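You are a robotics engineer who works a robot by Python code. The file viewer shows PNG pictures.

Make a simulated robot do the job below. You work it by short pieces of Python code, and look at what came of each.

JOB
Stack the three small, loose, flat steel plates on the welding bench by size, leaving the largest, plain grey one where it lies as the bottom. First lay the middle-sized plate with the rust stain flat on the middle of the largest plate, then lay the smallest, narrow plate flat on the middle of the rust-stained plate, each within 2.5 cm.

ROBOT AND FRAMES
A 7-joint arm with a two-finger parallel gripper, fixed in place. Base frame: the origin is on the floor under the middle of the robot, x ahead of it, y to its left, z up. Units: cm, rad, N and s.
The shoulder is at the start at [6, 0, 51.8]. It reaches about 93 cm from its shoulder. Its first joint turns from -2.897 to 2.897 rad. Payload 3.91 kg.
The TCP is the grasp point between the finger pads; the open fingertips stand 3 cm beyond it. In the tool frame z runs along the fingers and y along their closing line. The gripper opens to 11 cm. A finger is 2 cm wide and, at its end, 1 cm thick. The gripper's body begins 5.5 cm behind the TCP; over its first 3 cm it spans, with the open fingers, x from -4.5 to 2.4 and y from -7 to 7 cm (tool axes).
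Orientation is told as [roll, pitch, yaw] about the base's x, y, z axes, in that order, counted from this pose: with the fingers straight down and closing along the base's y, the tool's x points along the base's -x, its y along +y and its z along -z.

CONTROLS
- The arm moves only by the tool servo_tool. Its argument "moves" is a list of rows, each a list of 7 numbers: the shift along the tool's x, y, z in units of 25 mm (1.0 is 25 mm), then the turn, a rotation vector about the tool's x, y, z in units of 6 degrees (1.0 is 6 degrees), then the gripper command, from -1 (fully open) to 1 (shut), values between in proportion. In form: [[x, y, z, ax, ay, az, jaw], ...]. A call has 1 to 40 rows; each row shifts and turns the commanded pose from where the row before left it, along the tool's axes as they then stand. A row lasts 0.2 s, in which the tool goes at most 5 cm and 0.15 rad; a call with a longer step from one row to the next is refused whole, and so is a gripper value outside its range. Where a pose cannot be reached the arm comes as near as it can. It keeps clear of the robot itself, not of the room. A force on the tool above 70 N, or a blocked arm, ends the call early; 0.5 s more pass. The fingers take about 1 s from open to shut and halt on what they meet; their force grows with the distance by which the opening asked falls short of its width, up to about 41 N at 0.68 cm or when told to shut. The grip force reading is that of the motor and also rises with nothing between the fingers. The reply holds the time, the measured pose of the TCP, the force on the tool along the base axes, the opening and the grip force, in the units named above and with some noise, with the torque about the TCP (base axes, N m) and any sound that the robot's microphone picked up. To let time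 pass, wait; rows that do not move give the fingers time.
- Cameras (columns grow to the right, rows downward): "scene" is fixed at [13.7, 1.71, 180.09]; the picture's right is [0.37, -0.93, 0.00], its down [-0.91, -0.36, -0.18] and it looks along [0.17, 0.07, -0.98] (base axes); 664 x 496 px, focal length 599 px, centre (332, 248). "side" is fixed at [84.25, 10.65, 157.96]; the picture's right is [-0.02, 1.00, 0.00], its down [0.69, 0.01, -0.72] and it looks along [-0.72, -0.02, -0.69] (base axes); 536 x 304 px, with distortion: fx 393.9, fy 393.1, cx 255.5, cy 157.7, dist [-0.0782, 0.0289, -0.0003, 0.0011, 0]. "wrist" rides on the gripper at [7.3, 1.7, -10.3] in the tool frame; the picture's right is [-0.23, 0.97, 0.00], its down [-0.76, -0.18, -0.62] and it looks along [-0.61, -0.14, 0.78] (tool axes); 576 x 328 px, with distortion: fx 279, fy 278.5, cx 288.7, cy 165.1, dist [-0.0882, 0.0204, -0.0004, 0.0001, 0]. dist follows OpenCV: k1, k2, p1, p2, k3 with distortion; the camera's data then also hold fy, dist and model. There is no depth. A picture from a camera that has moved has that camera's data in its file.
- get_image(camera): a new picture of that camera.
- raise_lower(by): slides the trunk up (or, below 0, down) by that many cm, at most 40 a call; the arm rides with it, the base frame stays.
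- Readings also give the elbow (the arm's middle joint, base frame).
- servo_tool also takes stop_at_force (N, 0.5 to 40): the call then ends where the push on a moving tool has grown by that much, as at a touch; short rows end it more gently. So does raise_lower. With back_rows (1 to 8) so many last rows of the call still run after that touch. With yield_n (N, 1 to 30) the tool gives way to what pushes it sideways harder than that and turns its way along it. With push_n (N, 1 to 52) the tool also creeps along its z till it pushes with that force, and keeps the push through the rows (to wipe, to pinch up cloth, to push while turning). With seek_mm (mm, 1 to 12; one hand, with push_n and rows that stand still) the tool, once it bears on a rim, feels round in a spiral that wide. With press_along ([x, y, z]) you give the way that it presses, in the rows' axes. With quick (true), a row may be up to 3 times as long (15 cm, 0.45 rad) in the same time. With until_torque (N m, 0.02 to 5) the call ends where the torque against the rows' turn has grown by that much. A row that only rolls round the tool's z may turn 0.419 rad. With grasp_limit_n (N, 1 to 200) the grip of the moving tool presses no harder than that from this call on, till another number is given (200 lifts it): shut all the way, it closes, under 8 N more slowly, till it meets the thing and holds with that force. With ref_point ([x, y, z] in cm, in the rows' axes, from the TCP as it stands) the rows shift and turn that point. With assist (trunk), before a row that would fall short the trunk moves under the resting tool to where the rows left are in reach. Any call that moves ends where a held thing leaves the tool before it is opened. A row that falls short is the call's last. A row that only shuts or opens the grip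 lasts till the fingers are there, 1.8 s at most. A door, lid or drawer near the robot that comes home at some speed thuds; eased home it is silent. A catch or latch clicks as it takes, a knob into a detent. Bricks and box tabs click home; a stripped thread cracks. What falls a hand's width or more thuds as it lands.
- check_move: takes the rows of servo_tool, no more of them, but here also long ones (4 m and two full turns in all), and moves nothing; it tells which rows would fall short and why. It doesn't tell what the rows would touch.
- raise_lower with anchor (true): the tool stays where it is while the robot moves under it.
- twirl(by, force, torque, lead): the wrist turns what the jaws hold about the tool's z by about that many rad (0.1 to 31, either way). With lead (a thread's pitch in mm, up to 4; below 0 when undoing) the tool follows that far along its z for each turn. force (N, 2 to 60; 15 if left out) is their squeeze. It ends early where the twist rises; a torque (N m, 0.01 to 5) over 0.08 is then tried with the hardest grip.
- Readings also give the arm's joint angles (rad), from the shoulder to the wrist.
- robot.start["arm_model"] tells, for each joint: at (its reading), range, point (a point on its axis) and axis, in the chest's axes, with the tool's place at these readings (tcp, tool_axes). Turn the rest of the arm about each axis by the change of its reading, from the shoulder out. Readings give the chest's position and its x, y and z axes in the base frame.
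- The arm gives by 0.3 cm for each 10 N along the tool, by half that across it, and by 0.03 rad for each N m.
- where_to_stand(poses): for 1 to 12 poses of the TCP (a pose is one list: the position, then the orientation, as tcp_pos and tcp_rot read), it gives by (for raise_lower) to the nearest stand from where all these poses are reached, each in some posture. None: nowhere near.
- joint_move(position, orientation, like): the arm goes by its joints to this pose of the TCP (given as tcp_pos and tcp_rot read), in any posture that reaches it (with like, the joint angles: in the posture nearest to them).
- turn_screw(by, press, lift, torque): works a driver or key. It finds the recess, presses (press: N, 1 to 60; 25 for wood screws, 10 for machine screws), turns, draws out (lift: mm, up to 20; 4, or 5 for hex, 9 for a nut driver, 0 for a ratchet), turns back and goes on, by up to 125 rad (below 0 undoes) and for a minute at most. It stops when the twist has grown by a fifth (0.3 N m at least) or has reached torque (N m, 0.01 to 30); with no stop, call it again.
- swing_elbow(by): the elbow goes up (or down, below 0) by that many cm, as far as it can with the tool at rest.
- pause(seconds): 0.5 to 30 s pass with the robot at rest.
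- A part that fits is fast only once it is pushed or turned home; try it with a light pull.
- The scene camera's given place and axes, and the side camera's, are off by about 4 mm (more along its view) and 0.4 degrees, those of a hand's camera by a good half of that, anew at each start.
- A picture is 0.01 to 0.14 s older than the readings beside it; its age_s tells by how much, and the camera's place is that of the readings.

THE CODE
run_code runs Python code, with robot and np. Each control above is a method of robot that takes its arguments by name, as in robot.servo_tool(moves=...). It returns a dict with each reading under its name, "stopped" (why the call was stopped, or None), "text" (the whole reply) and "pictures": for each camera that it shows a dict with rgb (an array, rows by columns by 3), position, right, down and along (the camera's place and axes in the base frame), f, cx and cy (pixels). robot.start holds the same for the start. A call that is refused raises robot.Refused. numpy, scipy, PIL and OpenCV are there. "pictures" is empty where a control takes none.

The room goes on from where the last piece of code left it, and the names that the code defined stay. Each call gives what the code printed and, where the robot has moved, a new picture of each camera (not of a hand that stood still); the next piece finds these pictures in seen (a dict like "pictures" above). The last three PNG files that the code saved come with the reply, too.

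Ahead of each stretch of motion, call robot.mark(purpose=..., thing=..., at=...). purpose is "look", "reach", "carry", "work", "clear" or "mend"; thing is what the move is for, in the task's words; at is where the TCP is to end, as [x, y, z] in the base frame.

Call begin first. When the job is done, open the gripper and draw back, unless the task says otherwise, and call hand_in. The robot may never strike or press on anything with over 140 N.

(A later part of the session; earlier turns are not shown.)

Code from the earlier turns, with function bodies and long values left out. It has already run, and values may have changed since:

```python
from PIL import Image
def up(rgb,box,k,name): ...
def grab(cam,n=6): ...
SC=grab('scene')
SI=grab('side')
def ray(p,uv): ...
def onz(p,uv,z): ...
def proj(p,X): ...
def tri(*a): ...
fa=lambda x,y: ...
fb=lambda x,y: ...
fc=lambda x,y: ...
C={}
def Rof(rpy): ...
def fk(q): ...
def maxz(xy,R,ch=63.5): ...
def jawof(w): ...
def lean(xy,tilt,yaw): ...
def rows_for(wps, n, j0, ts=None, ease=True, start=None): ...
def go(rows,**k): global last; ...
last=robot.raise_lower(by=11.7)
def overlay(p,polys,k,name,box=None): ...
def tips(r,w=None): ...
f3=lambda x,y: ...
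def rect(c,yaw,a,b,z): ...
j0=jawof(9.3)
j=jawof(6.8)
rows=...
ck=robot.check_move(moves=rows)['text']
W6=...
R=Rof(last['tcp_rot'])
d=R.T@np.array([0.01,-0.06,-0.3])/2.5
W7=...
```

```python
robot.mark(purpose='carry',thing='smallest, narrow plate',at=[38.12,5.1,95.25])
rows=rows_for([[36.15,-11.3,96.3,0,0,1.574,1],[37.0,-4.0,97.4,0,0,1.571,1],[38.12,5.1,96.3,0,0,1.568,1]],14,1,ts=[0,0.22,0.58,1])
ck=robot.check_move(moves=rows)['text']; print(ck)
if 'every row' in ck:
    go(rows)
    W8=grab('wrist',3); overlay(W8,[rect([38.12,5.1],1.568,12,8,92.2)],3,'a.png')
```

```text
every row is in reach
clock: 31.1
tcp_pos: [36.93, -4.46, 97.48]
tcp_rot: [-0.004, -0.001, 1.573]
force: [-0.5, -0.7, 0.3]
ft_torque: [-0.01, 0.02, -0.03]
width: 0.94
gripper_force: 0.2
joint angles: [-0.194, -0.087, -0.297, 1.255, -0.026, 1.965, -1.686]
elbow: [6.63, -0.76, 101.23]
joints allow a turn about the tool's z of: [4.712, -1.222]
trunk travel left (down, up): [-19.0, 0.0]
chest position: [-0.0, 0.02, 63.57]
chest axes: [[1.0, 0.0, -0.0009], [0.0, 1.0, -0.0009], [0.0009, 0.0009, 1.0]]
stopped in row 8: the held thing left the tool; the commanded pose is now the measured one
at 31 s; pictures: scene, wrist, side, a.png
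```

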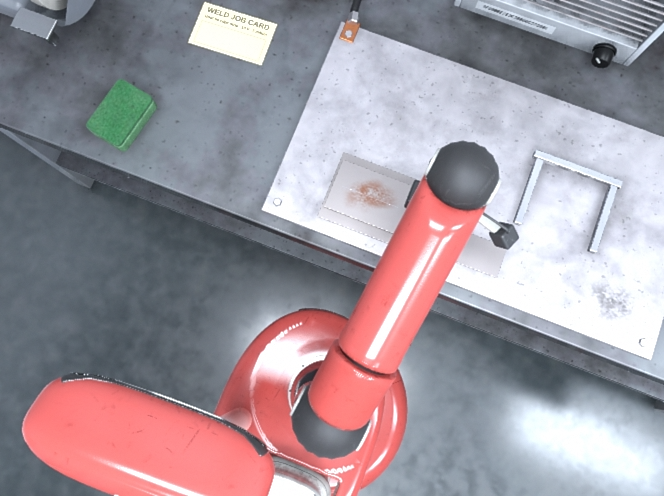

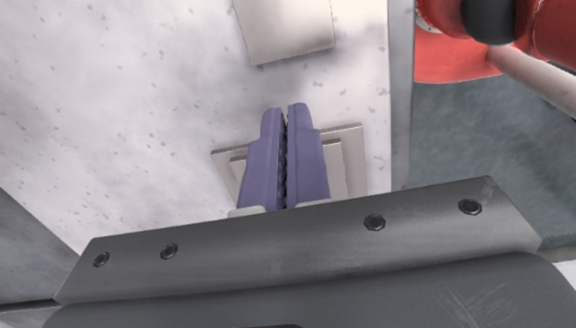

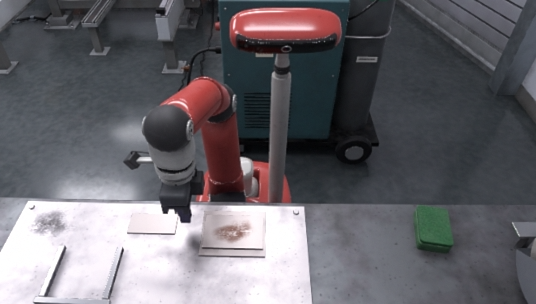

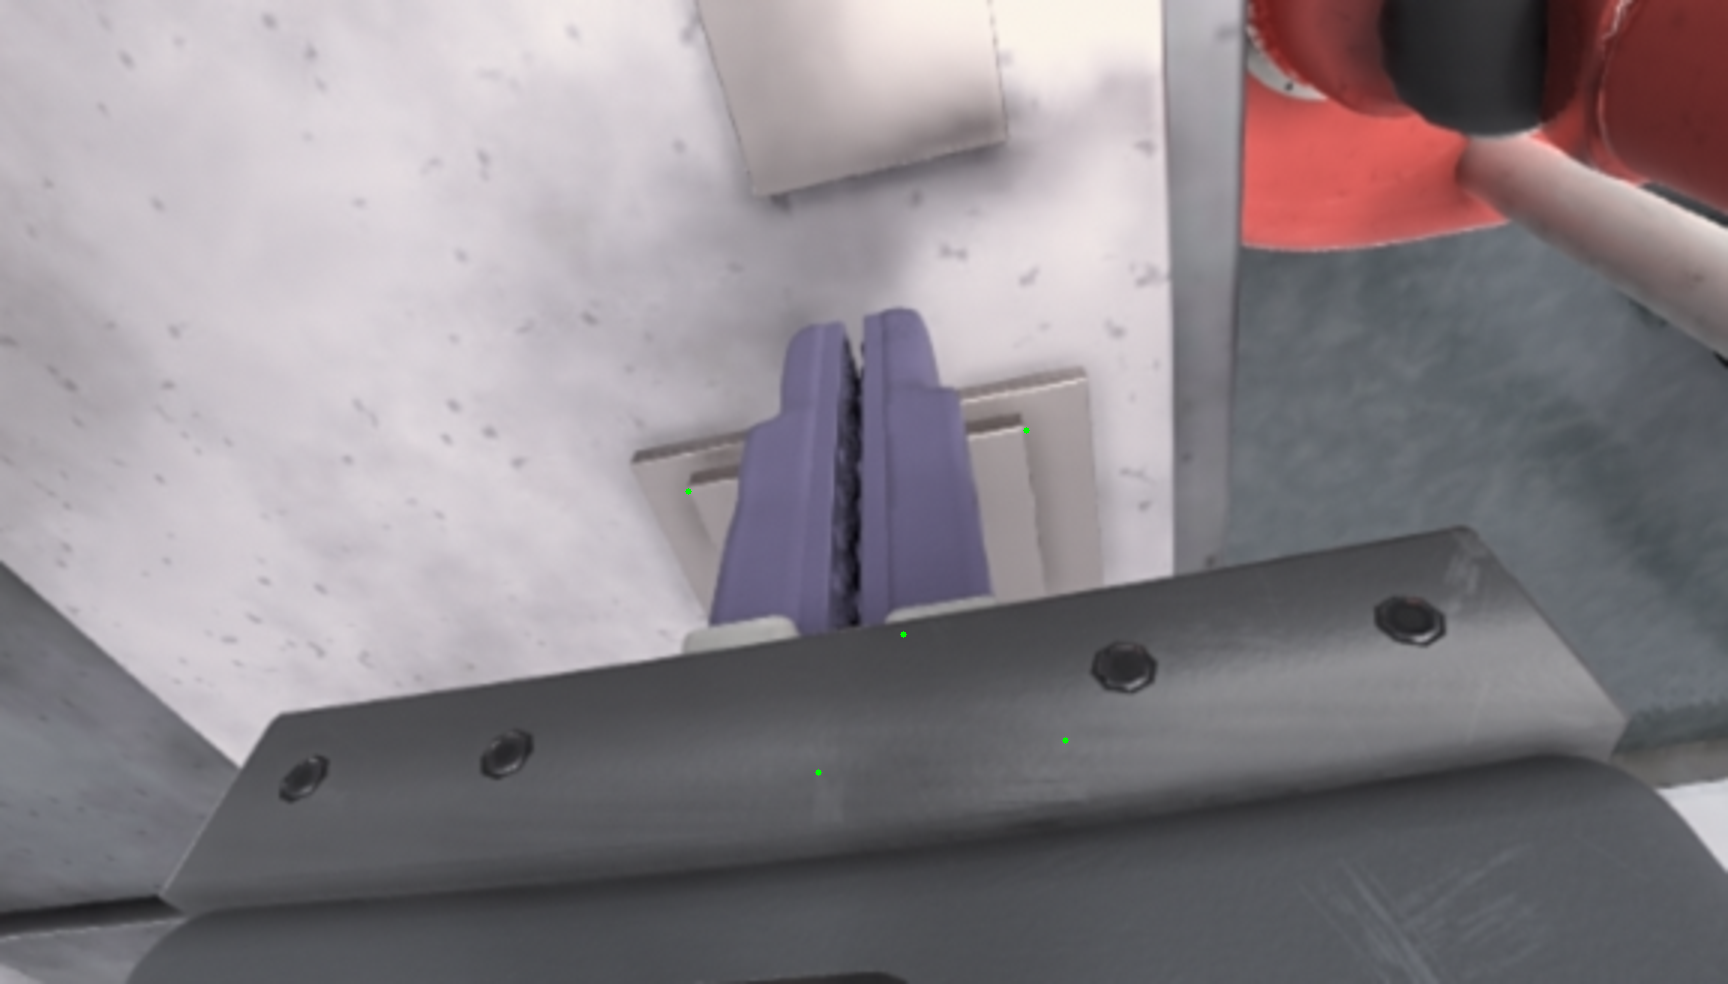

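```python
SC3=grab('scene'); SI3=grab('side')
def pair(a,b,box,k,name):
    A=[np.array(Image.fromarray(x['rgb']).crop(box).resize(((box[2]-box[0])*k,(box[3]-box[1])*k),Image.BICUBIC)) for x in (a,b)]
    Image.fromarray(np.vstack(A)).save(name)
pair(SC,SC3,(420,215,530,290),8,'a.png'); pair(SI,SI3,(115,205,195,245),12,'b.png')
print([onz(W8,f3(*u),91.7) for u in ((755,196),(1007,141))])
for W,us in ((W6,((806,535),(1018,499),(645,88),(940,10))),(W7,((805,589),(1034,550),(630,122),(955,39)))):
    c=np.array([onz(W,f3(*u),91.7) for u in us]); print(c,c.mean(0))
```

```text
[array([38.54, -7.12, 91.7 ]), array([33.69, -7.08, 91.7 ])]
[[ 38.38  -7.16  91.7 ]
 [ 33.57  -7.13  91.7 ]
 [ 38.36 -16.9   91.7 ]
 [ 33.58 -16.93  91.7 ]] [ 35.97 -12.03  91.7 ]
[[ 38.47  -7.12  91.7 ]
 [ 33.55  -7.14  91.7 ]
 [ 38.43 -16.94  91.7 ]
 [ 33.6  -16.95  91.7 ]] [ 36.01 -12.04  91.7 ]
at 31 s; pictures: a.png, b.png
```

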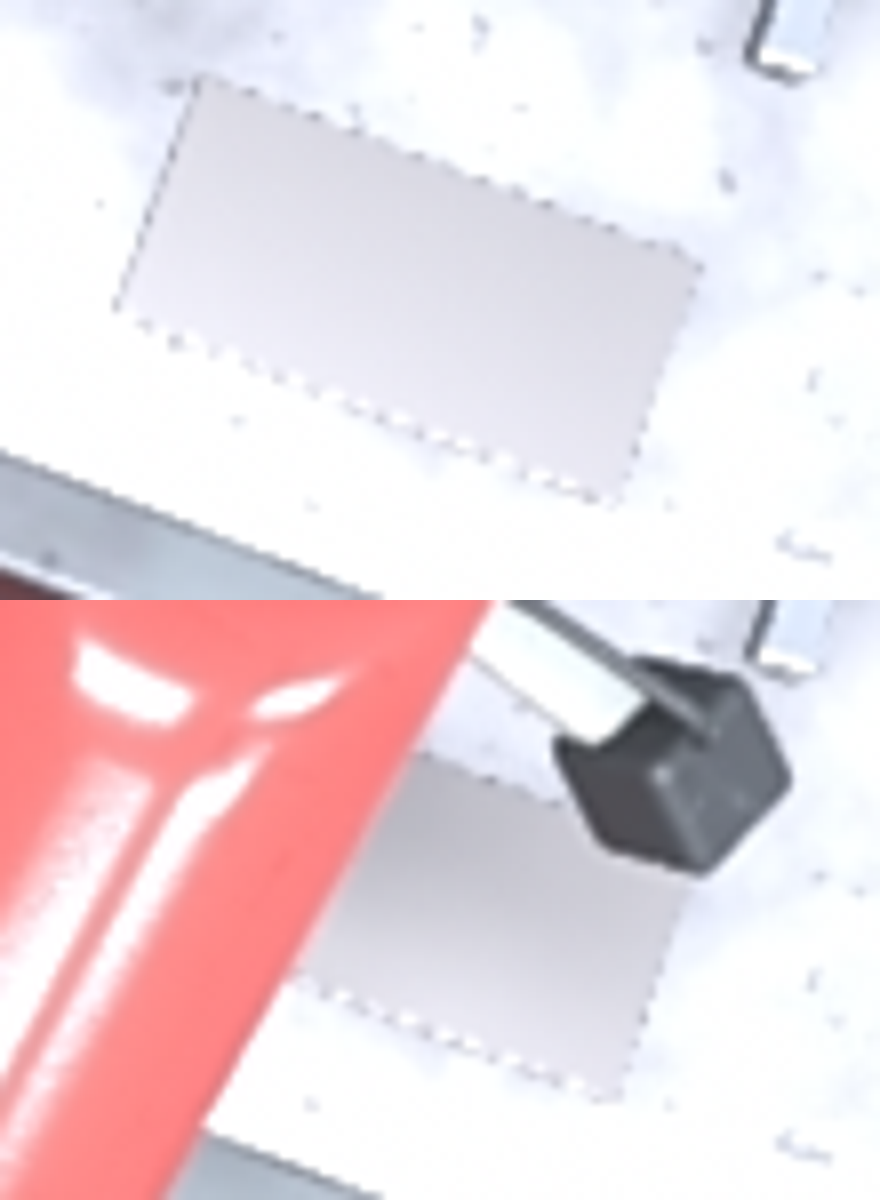

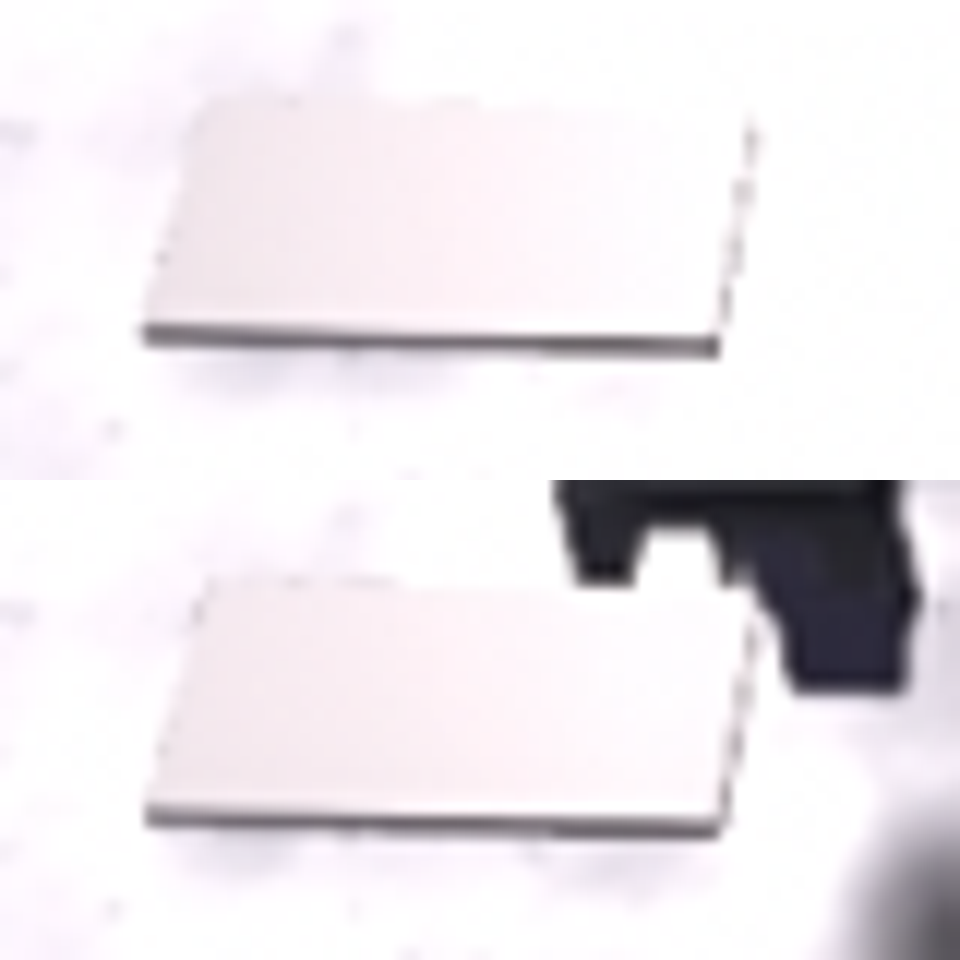

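```python
robot.mark(purpose='mend',thing='smallest, narrow plate',at=[36.08,-12.02,94.2])
j=jawof(6.8)
rows=rows_for([[36.15,-11.3,96.5,0,0,1.573,j],[36.08,-12.02,94.95,0,0,1.573,j]],9,j,ts=[0,0.68,1])
ck=robot.check_move(moves=rows)['text']; print(ck)
if 'every row' in ck:
    go(rows)
    if last['width']>6.4:
        go([[0,0,0.05,0,0,0,j]]*10,stop_at_force=3)
        if last['stopped'] and 93.95<last['tcp_pos'][2]<94.4:
            go([[0,0,-0.016,0,0,0,jawof(6.0)],[0,0,0,0,0,0,1],[0,0,0,0,0,0,1],[0,0,0,0,0,0,1]],grasp_limit_n=200)
    W9=grab('wrist',3); overlay(W9,[tips(last)],6,'a.png',(170,0,420,220))
```

```text
every row is in reach
clock: 33.6
tcp_pos: [36.08, -12.04, 95.11]
tcp_rot: [-0.002, 0.0, 1.573]
force: [-0.2, 0.2, 0.4]
ft_torque: [0.02, 0.02, 0.0]
width: 6.79
gripper_force: 0.1
joint angles: [-0.099, -0.094, -0.421, 1.339, -0.042, 1.887, -1.906]
elbow: [6.25, -1.54, 100.81]
joints allow a turn about the tool's z of: [4.887, -1.047]
trunk travel left (down, up): [-19.0, 0.0]
chest position: [-0.01, 0.0, 63.57]
chest axes: [[1.0, 0.0, -0.0007], [0.0, 1.0, -0.0006], [0.0007, 0.0006, 1.0]]
clock: 36.0
tcp_pos: [36.0, -12.02, 94.3]
tcp_rot: [-0.002, 0.0, 1.573]
force: [0.3, 0.0, 0.8]
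ft_torque: [0.02, 0.01, 0.04]
width: 6.79
gripper_force: 0.1
joint angles: [-0.101, -0.103, -0.417, 1.37, -0.045, 1.862, -1.901]
elbow: [5.62, -1.49, 101.19]
joints allow a turn about the tool's z of: [4.887, -1.047]
trunk travel left (down, up): [-19.0, 0.0]
chest position: [-0.02, -0.01, 63.56]
chest axes: [[1.0, 0.0, -0.0007], [0.0, 1.0, -0.0006], [0.0007, 0.0006, 1.0]]
stopped in row 10: the force on the tool changed by as much as was asked; the commanded pose now lies on the row's line, as far along as the tool got
clock: 37.4
tcp_pos: [35.97, -12.05, 94.32]
tcp_rot: [0.001, 0.003, 1.573]
force: [1.2, -1.2, 1.5]
mean force: [0.85, -0.04, 1.32]
ft_torque: [0.02, -0.02, 0.02]
width: 4.95
gripper_force: 40.6
joint angles: [-0.101, -0.103, -0.417, 1.37, -0.047, 1.864, -1.902]
elbow: [5.62, -1.49, 101.19]
joints allow a turn about the tool's z of: [4.887, -1.047]
trunk travel left (down, up): [-19.0, 0.0]
chest position: [-0.01, -0.01, 63.57]
chest axes: [[1.0, 0.0, -0.0007], [0.0, 1.0, -0.0005], [0.0007, 0.0005, 1.0]]
at 37 s; pictures: scene, wrist, side, a.png
```

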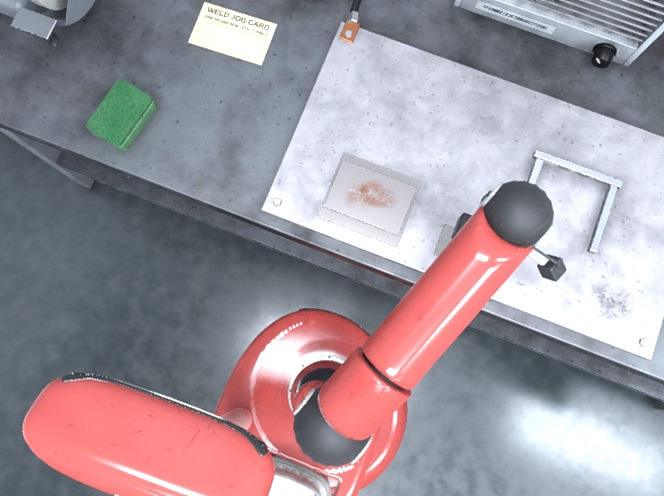

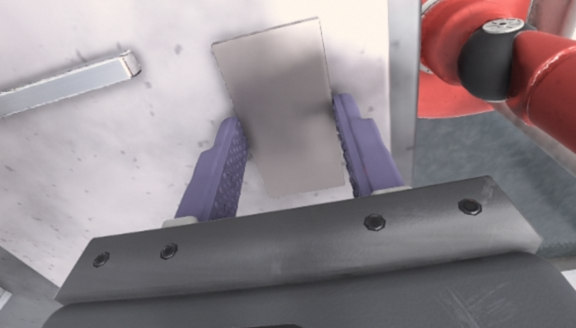

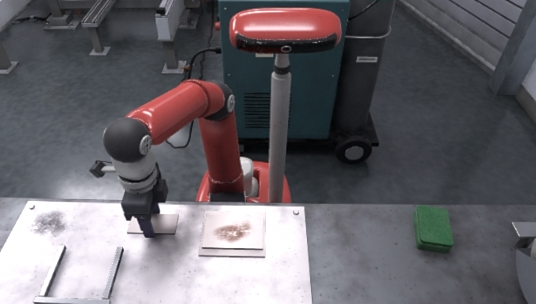

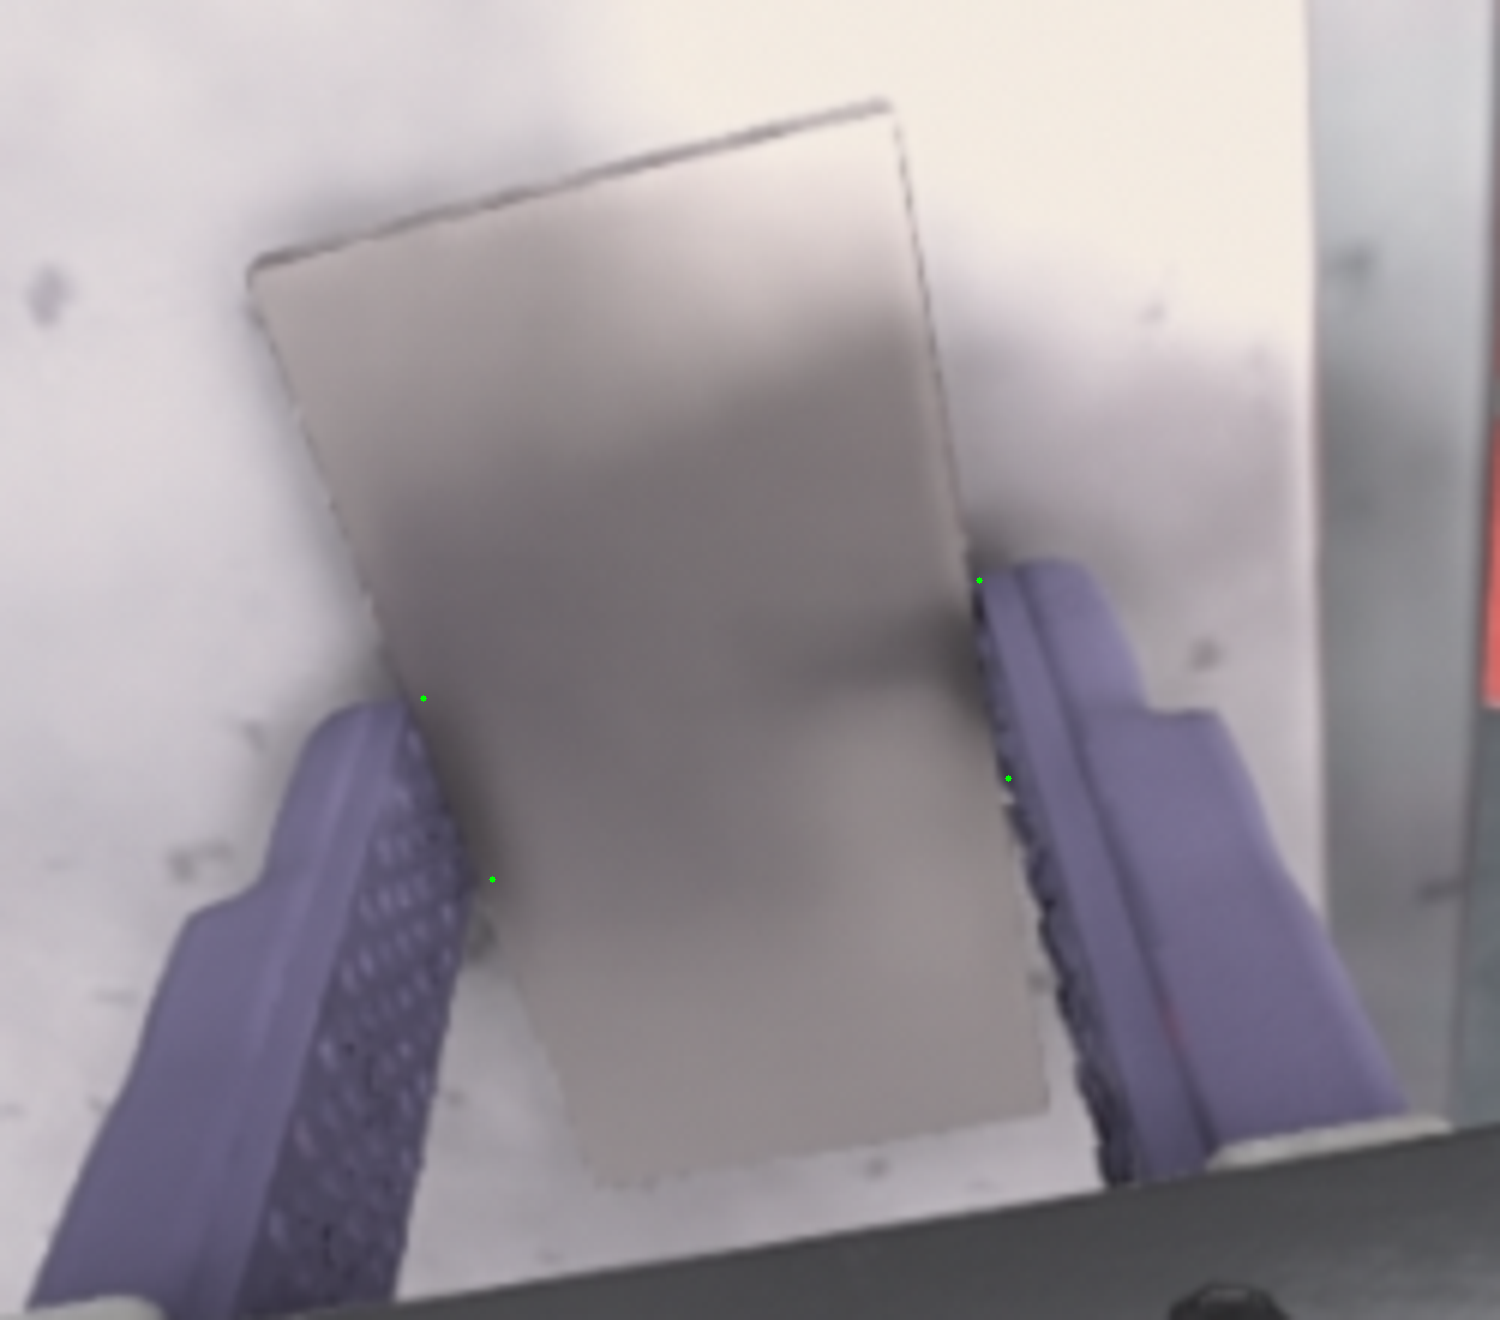

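```python
robot.mark(purpose='carry',thing='smallest, narrow plate',at=[38.12,5.1,95.25])
go([[0,0,-z/2.5,0,0,0,1] for z in (0.08,0.12,0.16,0.2,0.2,0.14)])
W10=grab('wrist',3)
Image.fromarray(np.hstack([W9['rgb'][:240,130:430],W10['rgb'][:240,130:430]])).resize((1800,720),Image.BICUBIC).save('a.png')
```

```text
clock: 38.9
tcp_pos: [36.07, -12.01, 95.02]
tcp_rot: [0.002, 0.003, 1.573]
force: [0.6, 0.1, -1.9]
ft_torque: [-0.01, 0.03, -0.02]
width: 4.95
gripper_force: 40.7
joint angles: [-0.099, -0.093, -0.421, 1.337, -0.044, 1.888, -1.906]
elbow: [6.04, -1.67, 100.91]
joints allow a turn about the tool's z of: [4.887, -1.047]
trunk travel left (down, up): [-19.0, 0.0]
chest position: [-0.01, -0.01, 63.57]
chest axes: [[1.0, 0.0, -0.0008], [0.0, 1.0, -0.0005], [0.0008, 0.0005, 1.0]]
at 39 s; pictures: scene, wrist, side, a.png
```

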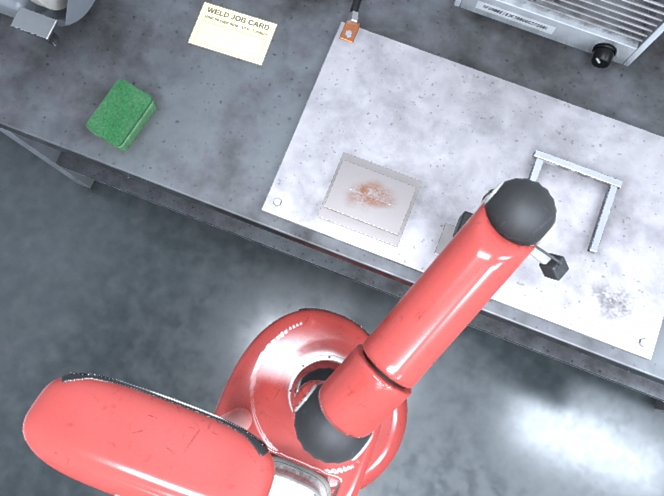

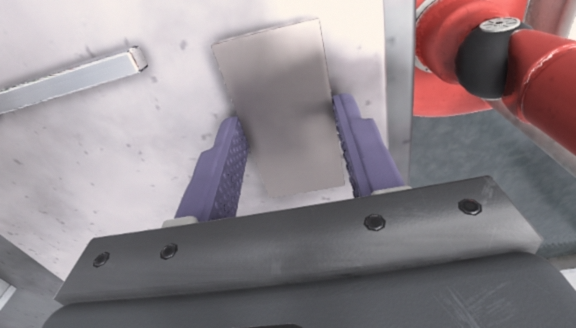

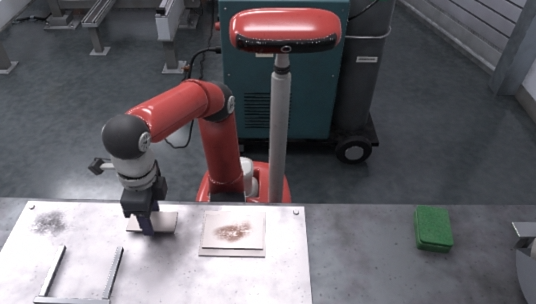

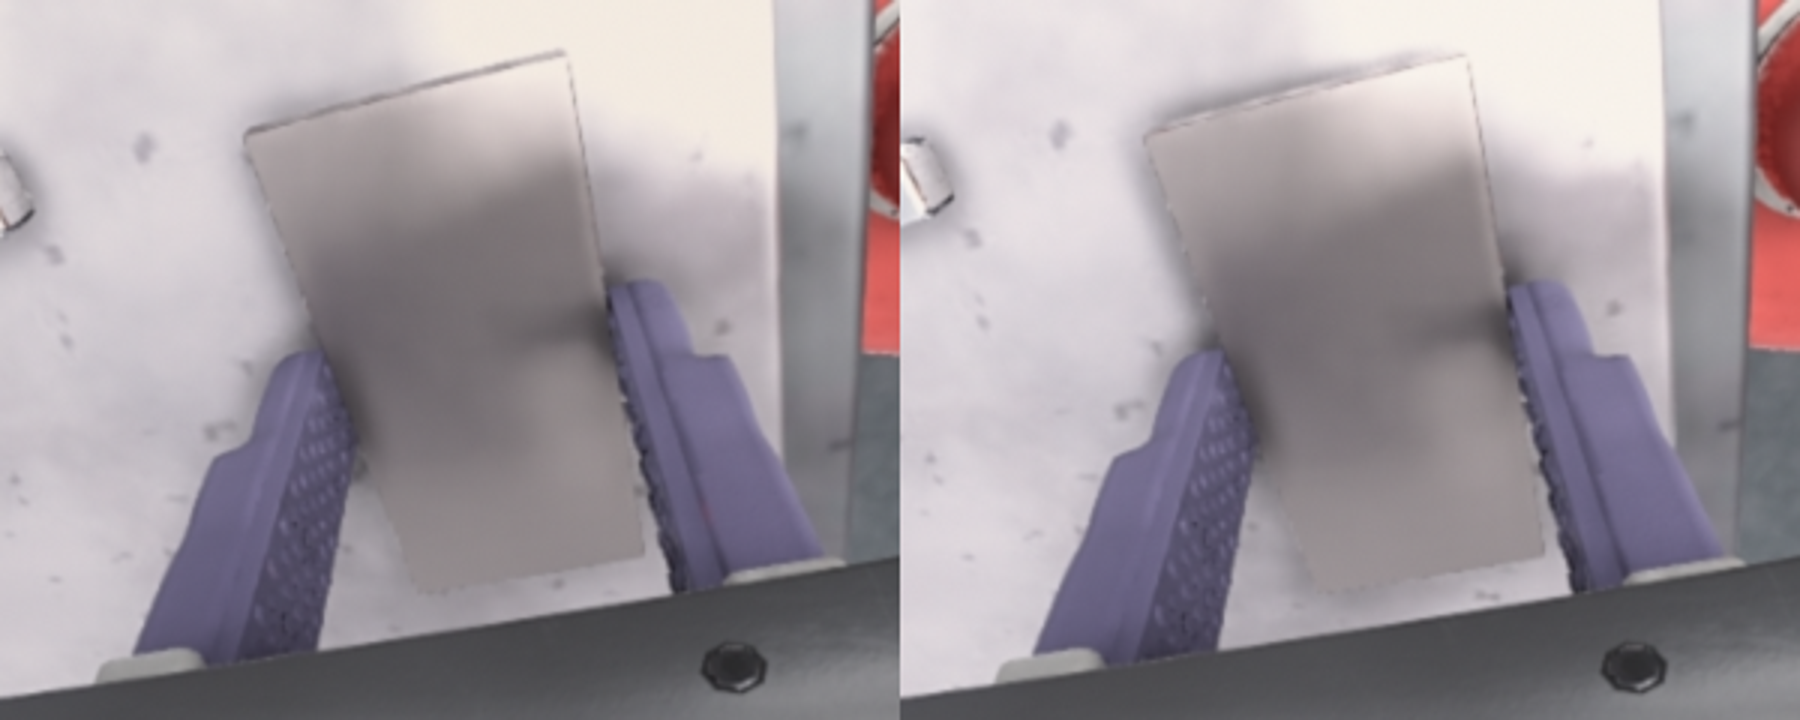

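```python
rows=rows_for([[36.4,-9.3,96.4,0,0,1.572,1],[37.3,-1.5,96.7,0,0,1.57,1],[38.12,5.05,96.15,0,0,1.568,1]],18,1,ts=[0,0.3,0.66,1])
print(np.array(rows)[:,:3]*2.5)
ck=robot.check_move(moves=rows)['text']; print(ck)
if 'every row' in ck:
    go(rows)
    W11=grab('wrist',3); overlay(W11,[rect([38.12,5.05],1.568,12,8,92.2)],3,'a.png')
```

```text
[[-0.1  -0.01 -0.16]
 [-0.19 -0.03 -0.22]
 [-0.33 -0.04 -0.26]
 [-0.48 -0.06 -0.28]
 [-0.64 -0.08 -0.25]
 [-0.78 -0.09 -0.18]
 [-1.02 -0.12 -0.1 ]
 [-1.46 -0.17 -0.09]
 [-1.74 -0.2  -0.07]
 [-1.81 -0.21 -0.05]
 [-1.65 -0.19 -0.02]
 [-1.41 -0.17  0.02]
 [-1.3  -0.16  0.06]
 [-1.17 -0.14  0.09]
 [-1.01 -0.13  0.11]
 [-0.85 -0.11  0.11]
 [-0.66 -0.08  0.09]
 [-0.46 -0.06  0.07]]
every row is in reach
clock: 43.0
tcp_pos: [37.87, 5.02, 96.34]
tcp_rot: [-0.002, -0.006, 1.573]
force: [0.1, 0.4, -1.2]
ft_torque: [0.0, 0.02, 0.02]
width: 4.95
gripper_force: 40.5
joint angles: [-0.29, -0.07, -0.126, 1.279, -0.003, 1.927, -1.41]
elbow: [7.4, -0.02, 101.05]
joints allow a turn about the tool's z of: [4.363, -1.571]
trunk travel left (down, up): [-19.0, 0.0]
chest position: [-0.0, 0.04, 63.57]
chest axes: [[1.0, 0.0, -0.001], [0.0, 1.0, -0.0013], [0.001, 0.0013, 1.0]]
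at 43 s; pictures: scene, wrist, side, a.png
```

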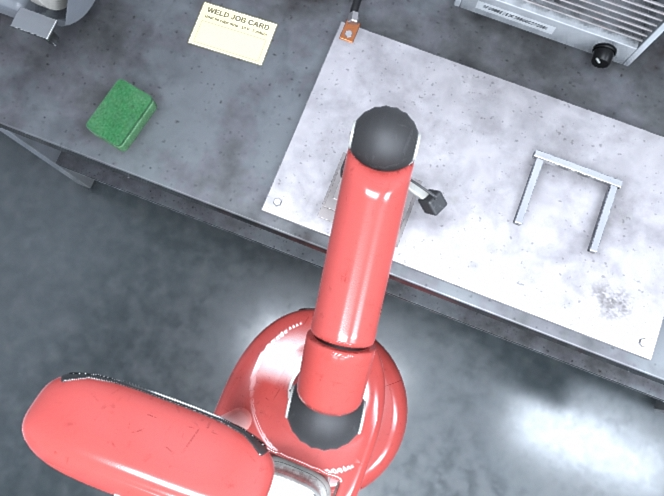

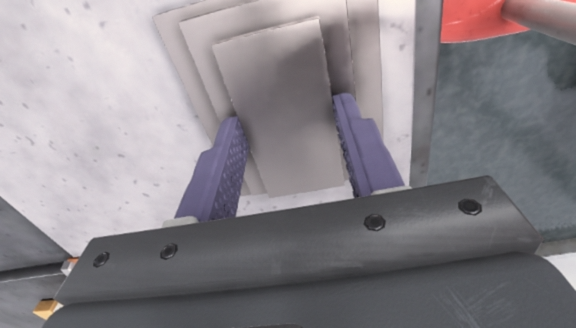

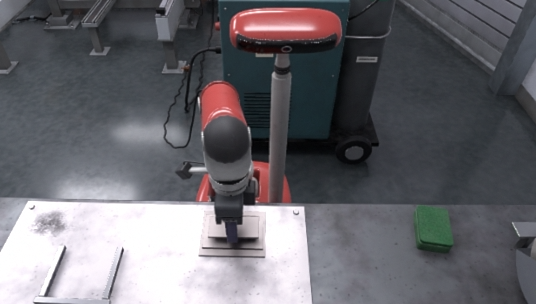

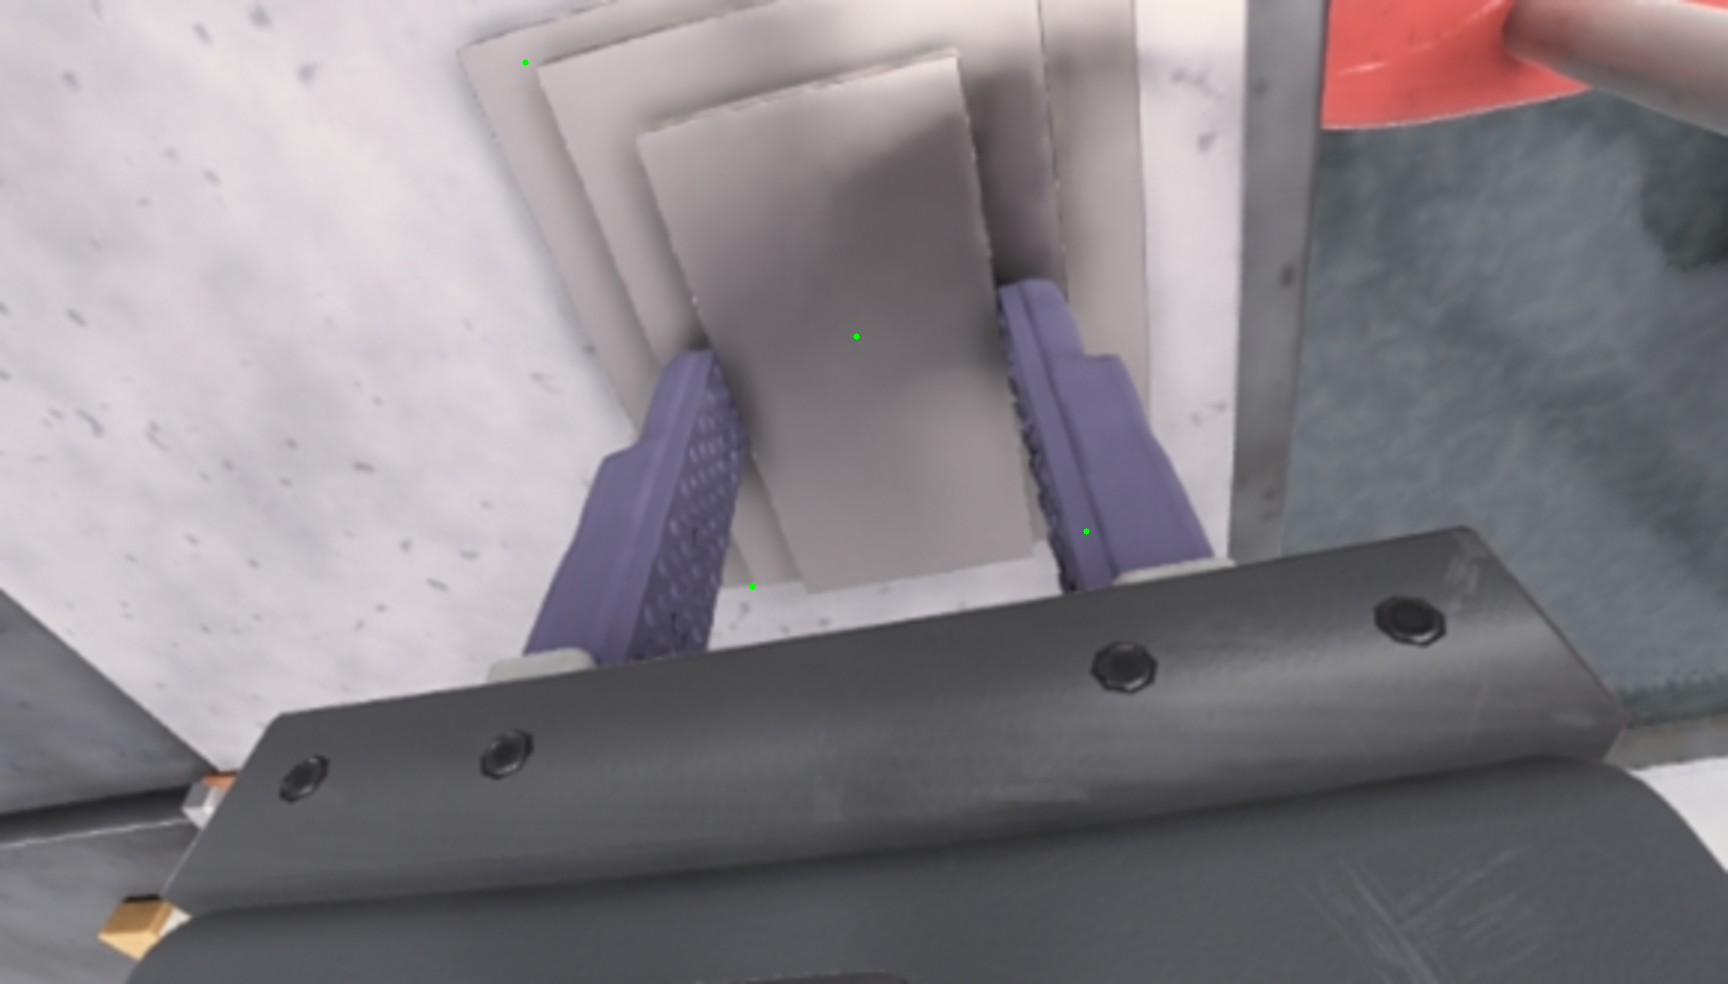

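```python
R=Rof(last['tcp_rot']); d=R.T@np.array([0.04,0.0,-0.17])/2.5
go([[*map(float,d),0,0,0,1]]*3+[[0,0,0.05,0,0,0,1]]*10,stop_at_force=3.5)
if last['stopped'] and 95.0<last['tcp_pos'][2]<95.55 and last['width']>4.8:
    robot.mark(purpose='clear',thing='smallest, narrow plate',at=[38.0,5.05,102.5])
    dz=-0.04 if last['force'][2]>2 else 0
    go([[0,0,dz,0,0,0,jawof(6.5)],[0,0,0,0,0,0,jawof(6.5)]] if dz else [[0,0,0,0,0,0,jawof(6.5)]])
```

```text
clock: 44.9
tcp_pos: [38.19, 4.99, 95.51]
tcp_rot: [-0.001, -0.004, 1.573]
force: [0.1, -0.4, -0.9]
ft_torque: [-0.04, 0.01, -0.01]
width: 4.95
gripper_force: 40.6
joint angles: [-0.288, -0.075, -0.126, 1.312, -0.005, 1.901, -1.41]
elbow: [6.89, -0.13, 101.03]
joints allow a turn about the tool's z of: [4.363, -1.571]
trunk travel left (down, up): [-19.0, 0.0]
chest position: [-0.0, 0.04, 63.57]
chest axes: [[1.0, 0.0, -0.0009], [0.0, 1.0, -0.0012], [0.0009, 0.0012, 1.0]]
stopped in row 7: the force on the tool changed by as much as was asked; the commanded pose now lies on the row's line, as far along as the tool got
clock: 45.4
tcp_pos: [38.17, 5.14, 95.46]
tcp_rot: [-0.001, -0.004, 1.573]
force: [-0.1, 0.0, -0.3]
mean force: [0.26, 0.05, -0.43]
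ft_torque: [-0.01, -0.02, 0.0]
width: 6.53
gripper_force: 0.1
joint angles: [-0.29, -0.073, -0.124, 1.309, -0.005, 1.902, -1.408]
elbow: [7.01, -0.19, 100.98]
joints allow a turn about the tool's z of: [4.363, -1.571]
trunk travel left (down, up): [-19.0, 0.0]
chest position: [-0.01, 0.04, 63.57]
chest axes: [[1.0, 0.0, -0.0008], [0.0, 1.0, -0.0013], [0.0008, 0.0013, 1.0]]
at 45 s; pictures: scene, wrist, side
```

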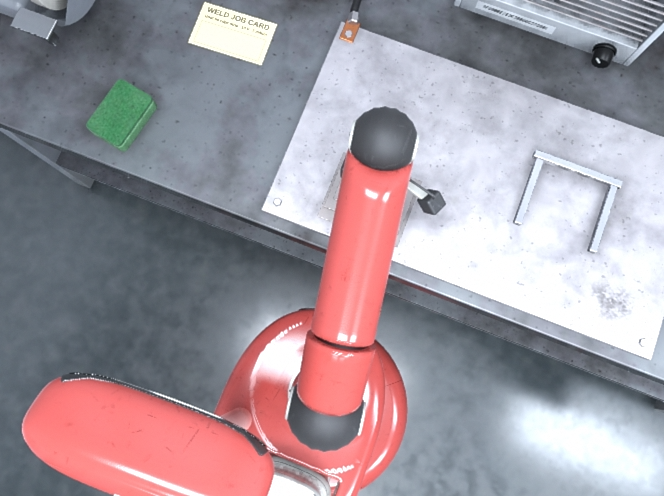

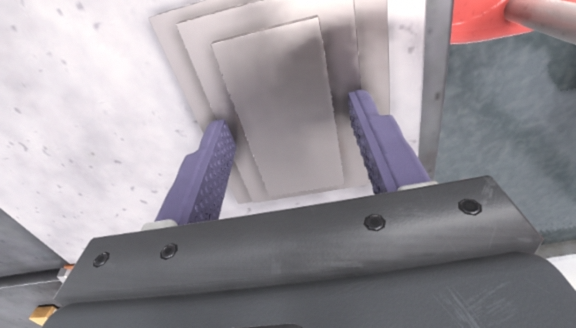

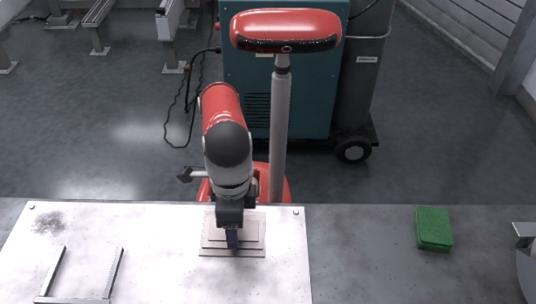

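```python
robot.mark(purpose='clear',thing='stack of steel plates',at=[34.5,-11,104.5])
j0=jawof(6.5)
rows=rows_for([[38.1,4.8,97.7]+lean([38,5],0.03,1.573)+[jawof(7.0)],[34.5,-11,104.5]+lean([34.5,-11],0.3,1.4)+[-1]],13,j0,ts=[0,0.22,1])
ck=robot.check_move(moves=rows)['text']; print(ck)
if 'every row' in ck:
    go(rows)
    SC4=grab('scene'); SI4=grab('side')
    up(SC4['rgb'],(300,135,440,260),8,'a.png'); up(SI4['rgb'],(185,200,285,270),10,'b.png')
```

```text
every row is in reach
clock: 48.6
tcp_pos: [34.22, -11.16, 104.51]
tcp_rot: [-0.296, 0.056, 1.39]
force: [0.6, 0.1, -0.2]
ft_torque: [0.01, 0.01, -0.05]
width: 10.77
gripper_force: 0.1
joint angles: [-0.115, -0.164, -0.36, 1.107, -0.094, 1.883, -1.689]
elbow: [3.63, -1.47, 101.25]
joints allow a turn about the tool's z of: [4.712, -1.396]
trunk travel left (down, up): [-19.0, 0.0]
chest position: [-0.04, 0.0, 63.57]
chest axes: [[1.0, 0.0, -0.0004], [0.0, 1.0, -0.0007], [0.0004, 0.0007, 1.0]]
at 49 s; pictures: scene, wrist, side, a.png, b.png
```

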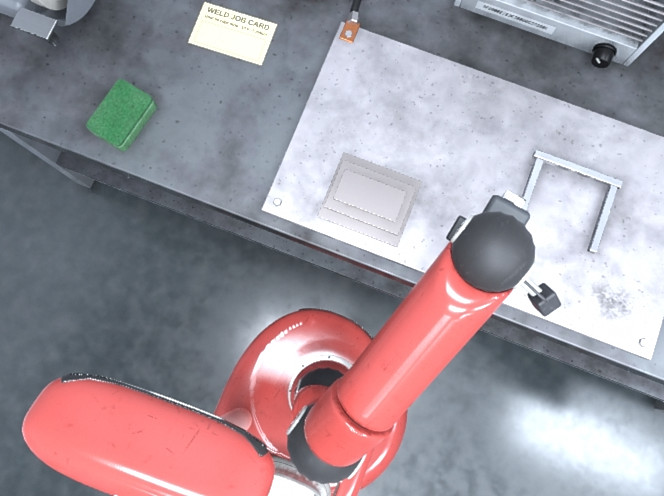

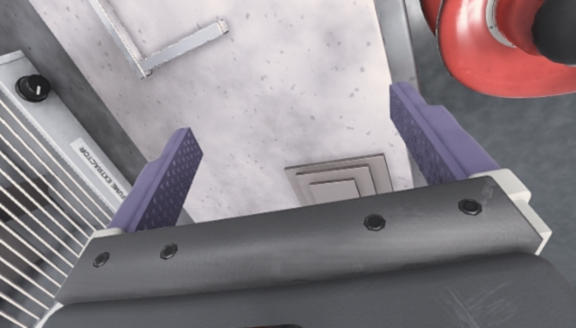

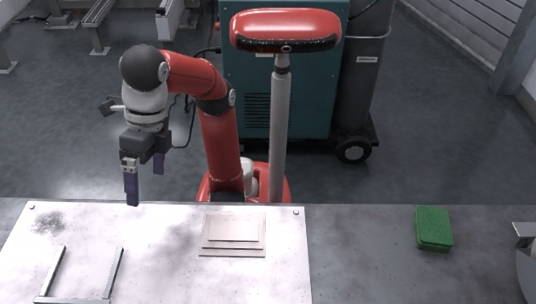

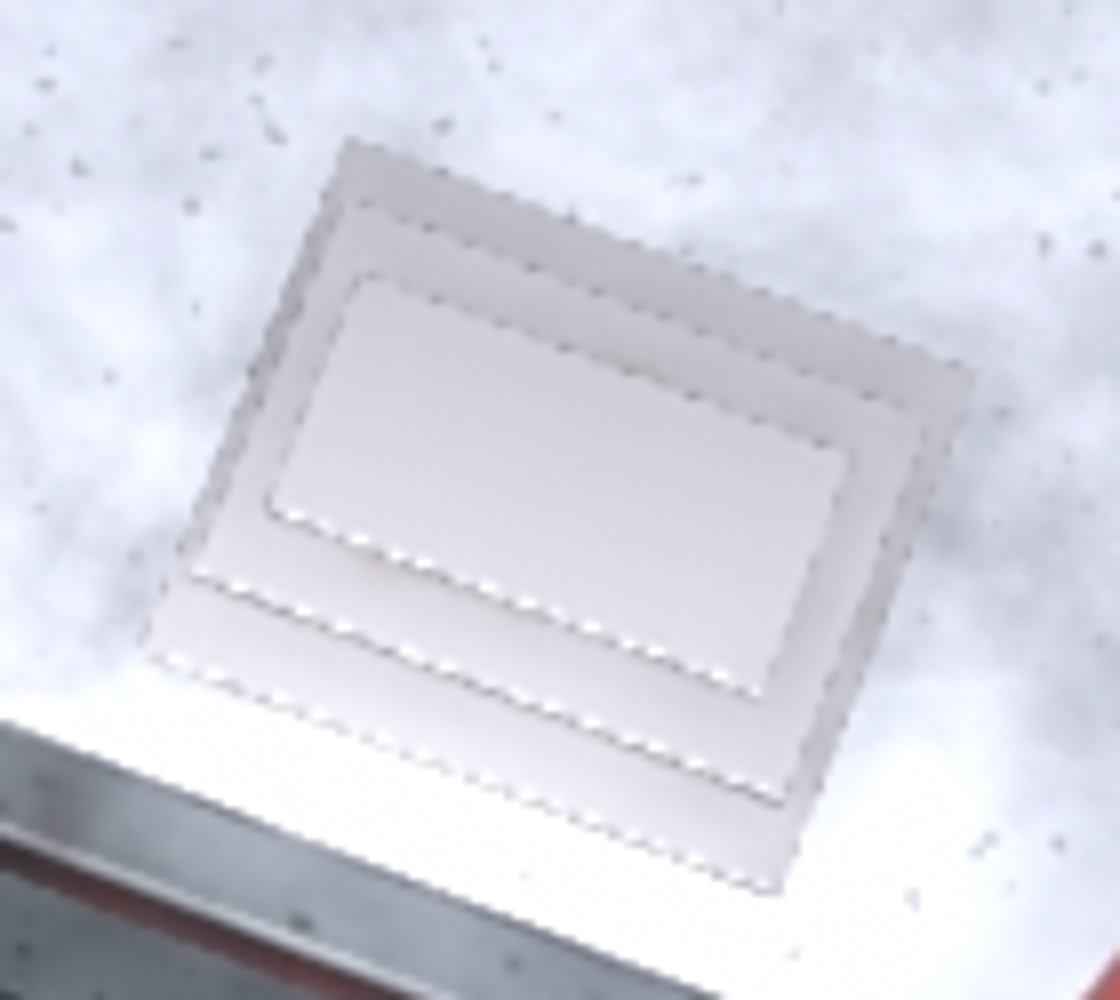

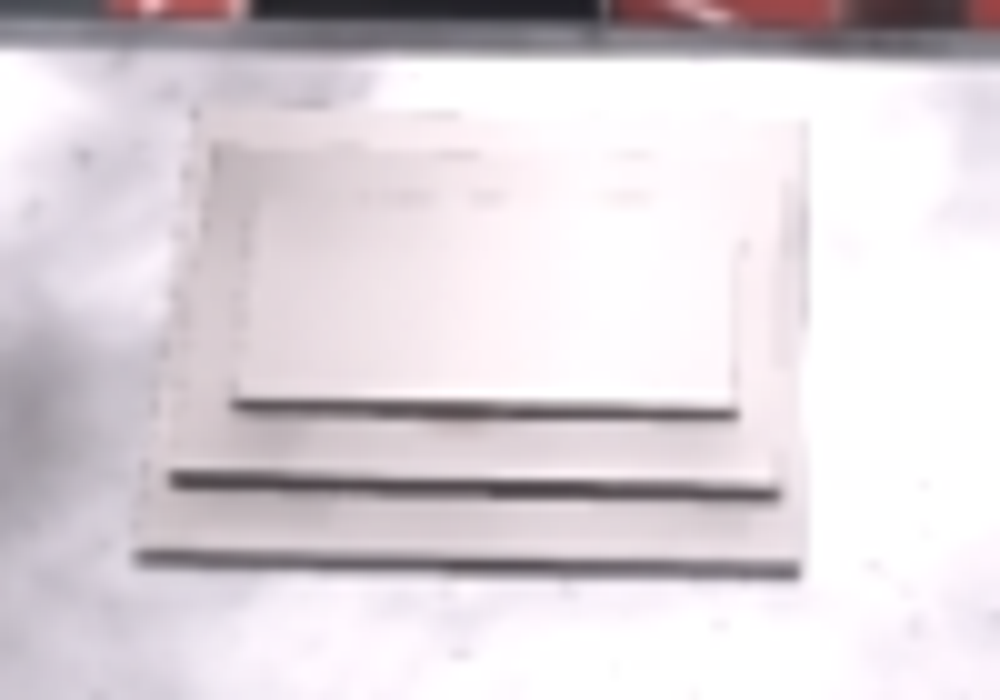

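```python
g=lambda x,y:(300+x/8-.5,135+y/8-.5)
for n,z,us in (('big',92.27,((348,135),(980,372),(777,893),(141,648))),('mid',92.77,((345,195),(926,418),(783,803),(190,572))),('small',93.27,((364,270),(853,452),(760,698),(266,507)))):
    print(n,np.mean([onz(SC4,g(*u),z) for u in us],0))
print('big at start',C['big'].mean(0))
```

```text
big [37.81  5.13 92.27]
mid [37.92  5.22 92.77]
small [38.03  5.3  93.27]
big at start [37.82  5.12 92.27]
at 49 s; pictures: none, as the robot has not moved
```

Request:
hand_in()

```text
Handed in.
```

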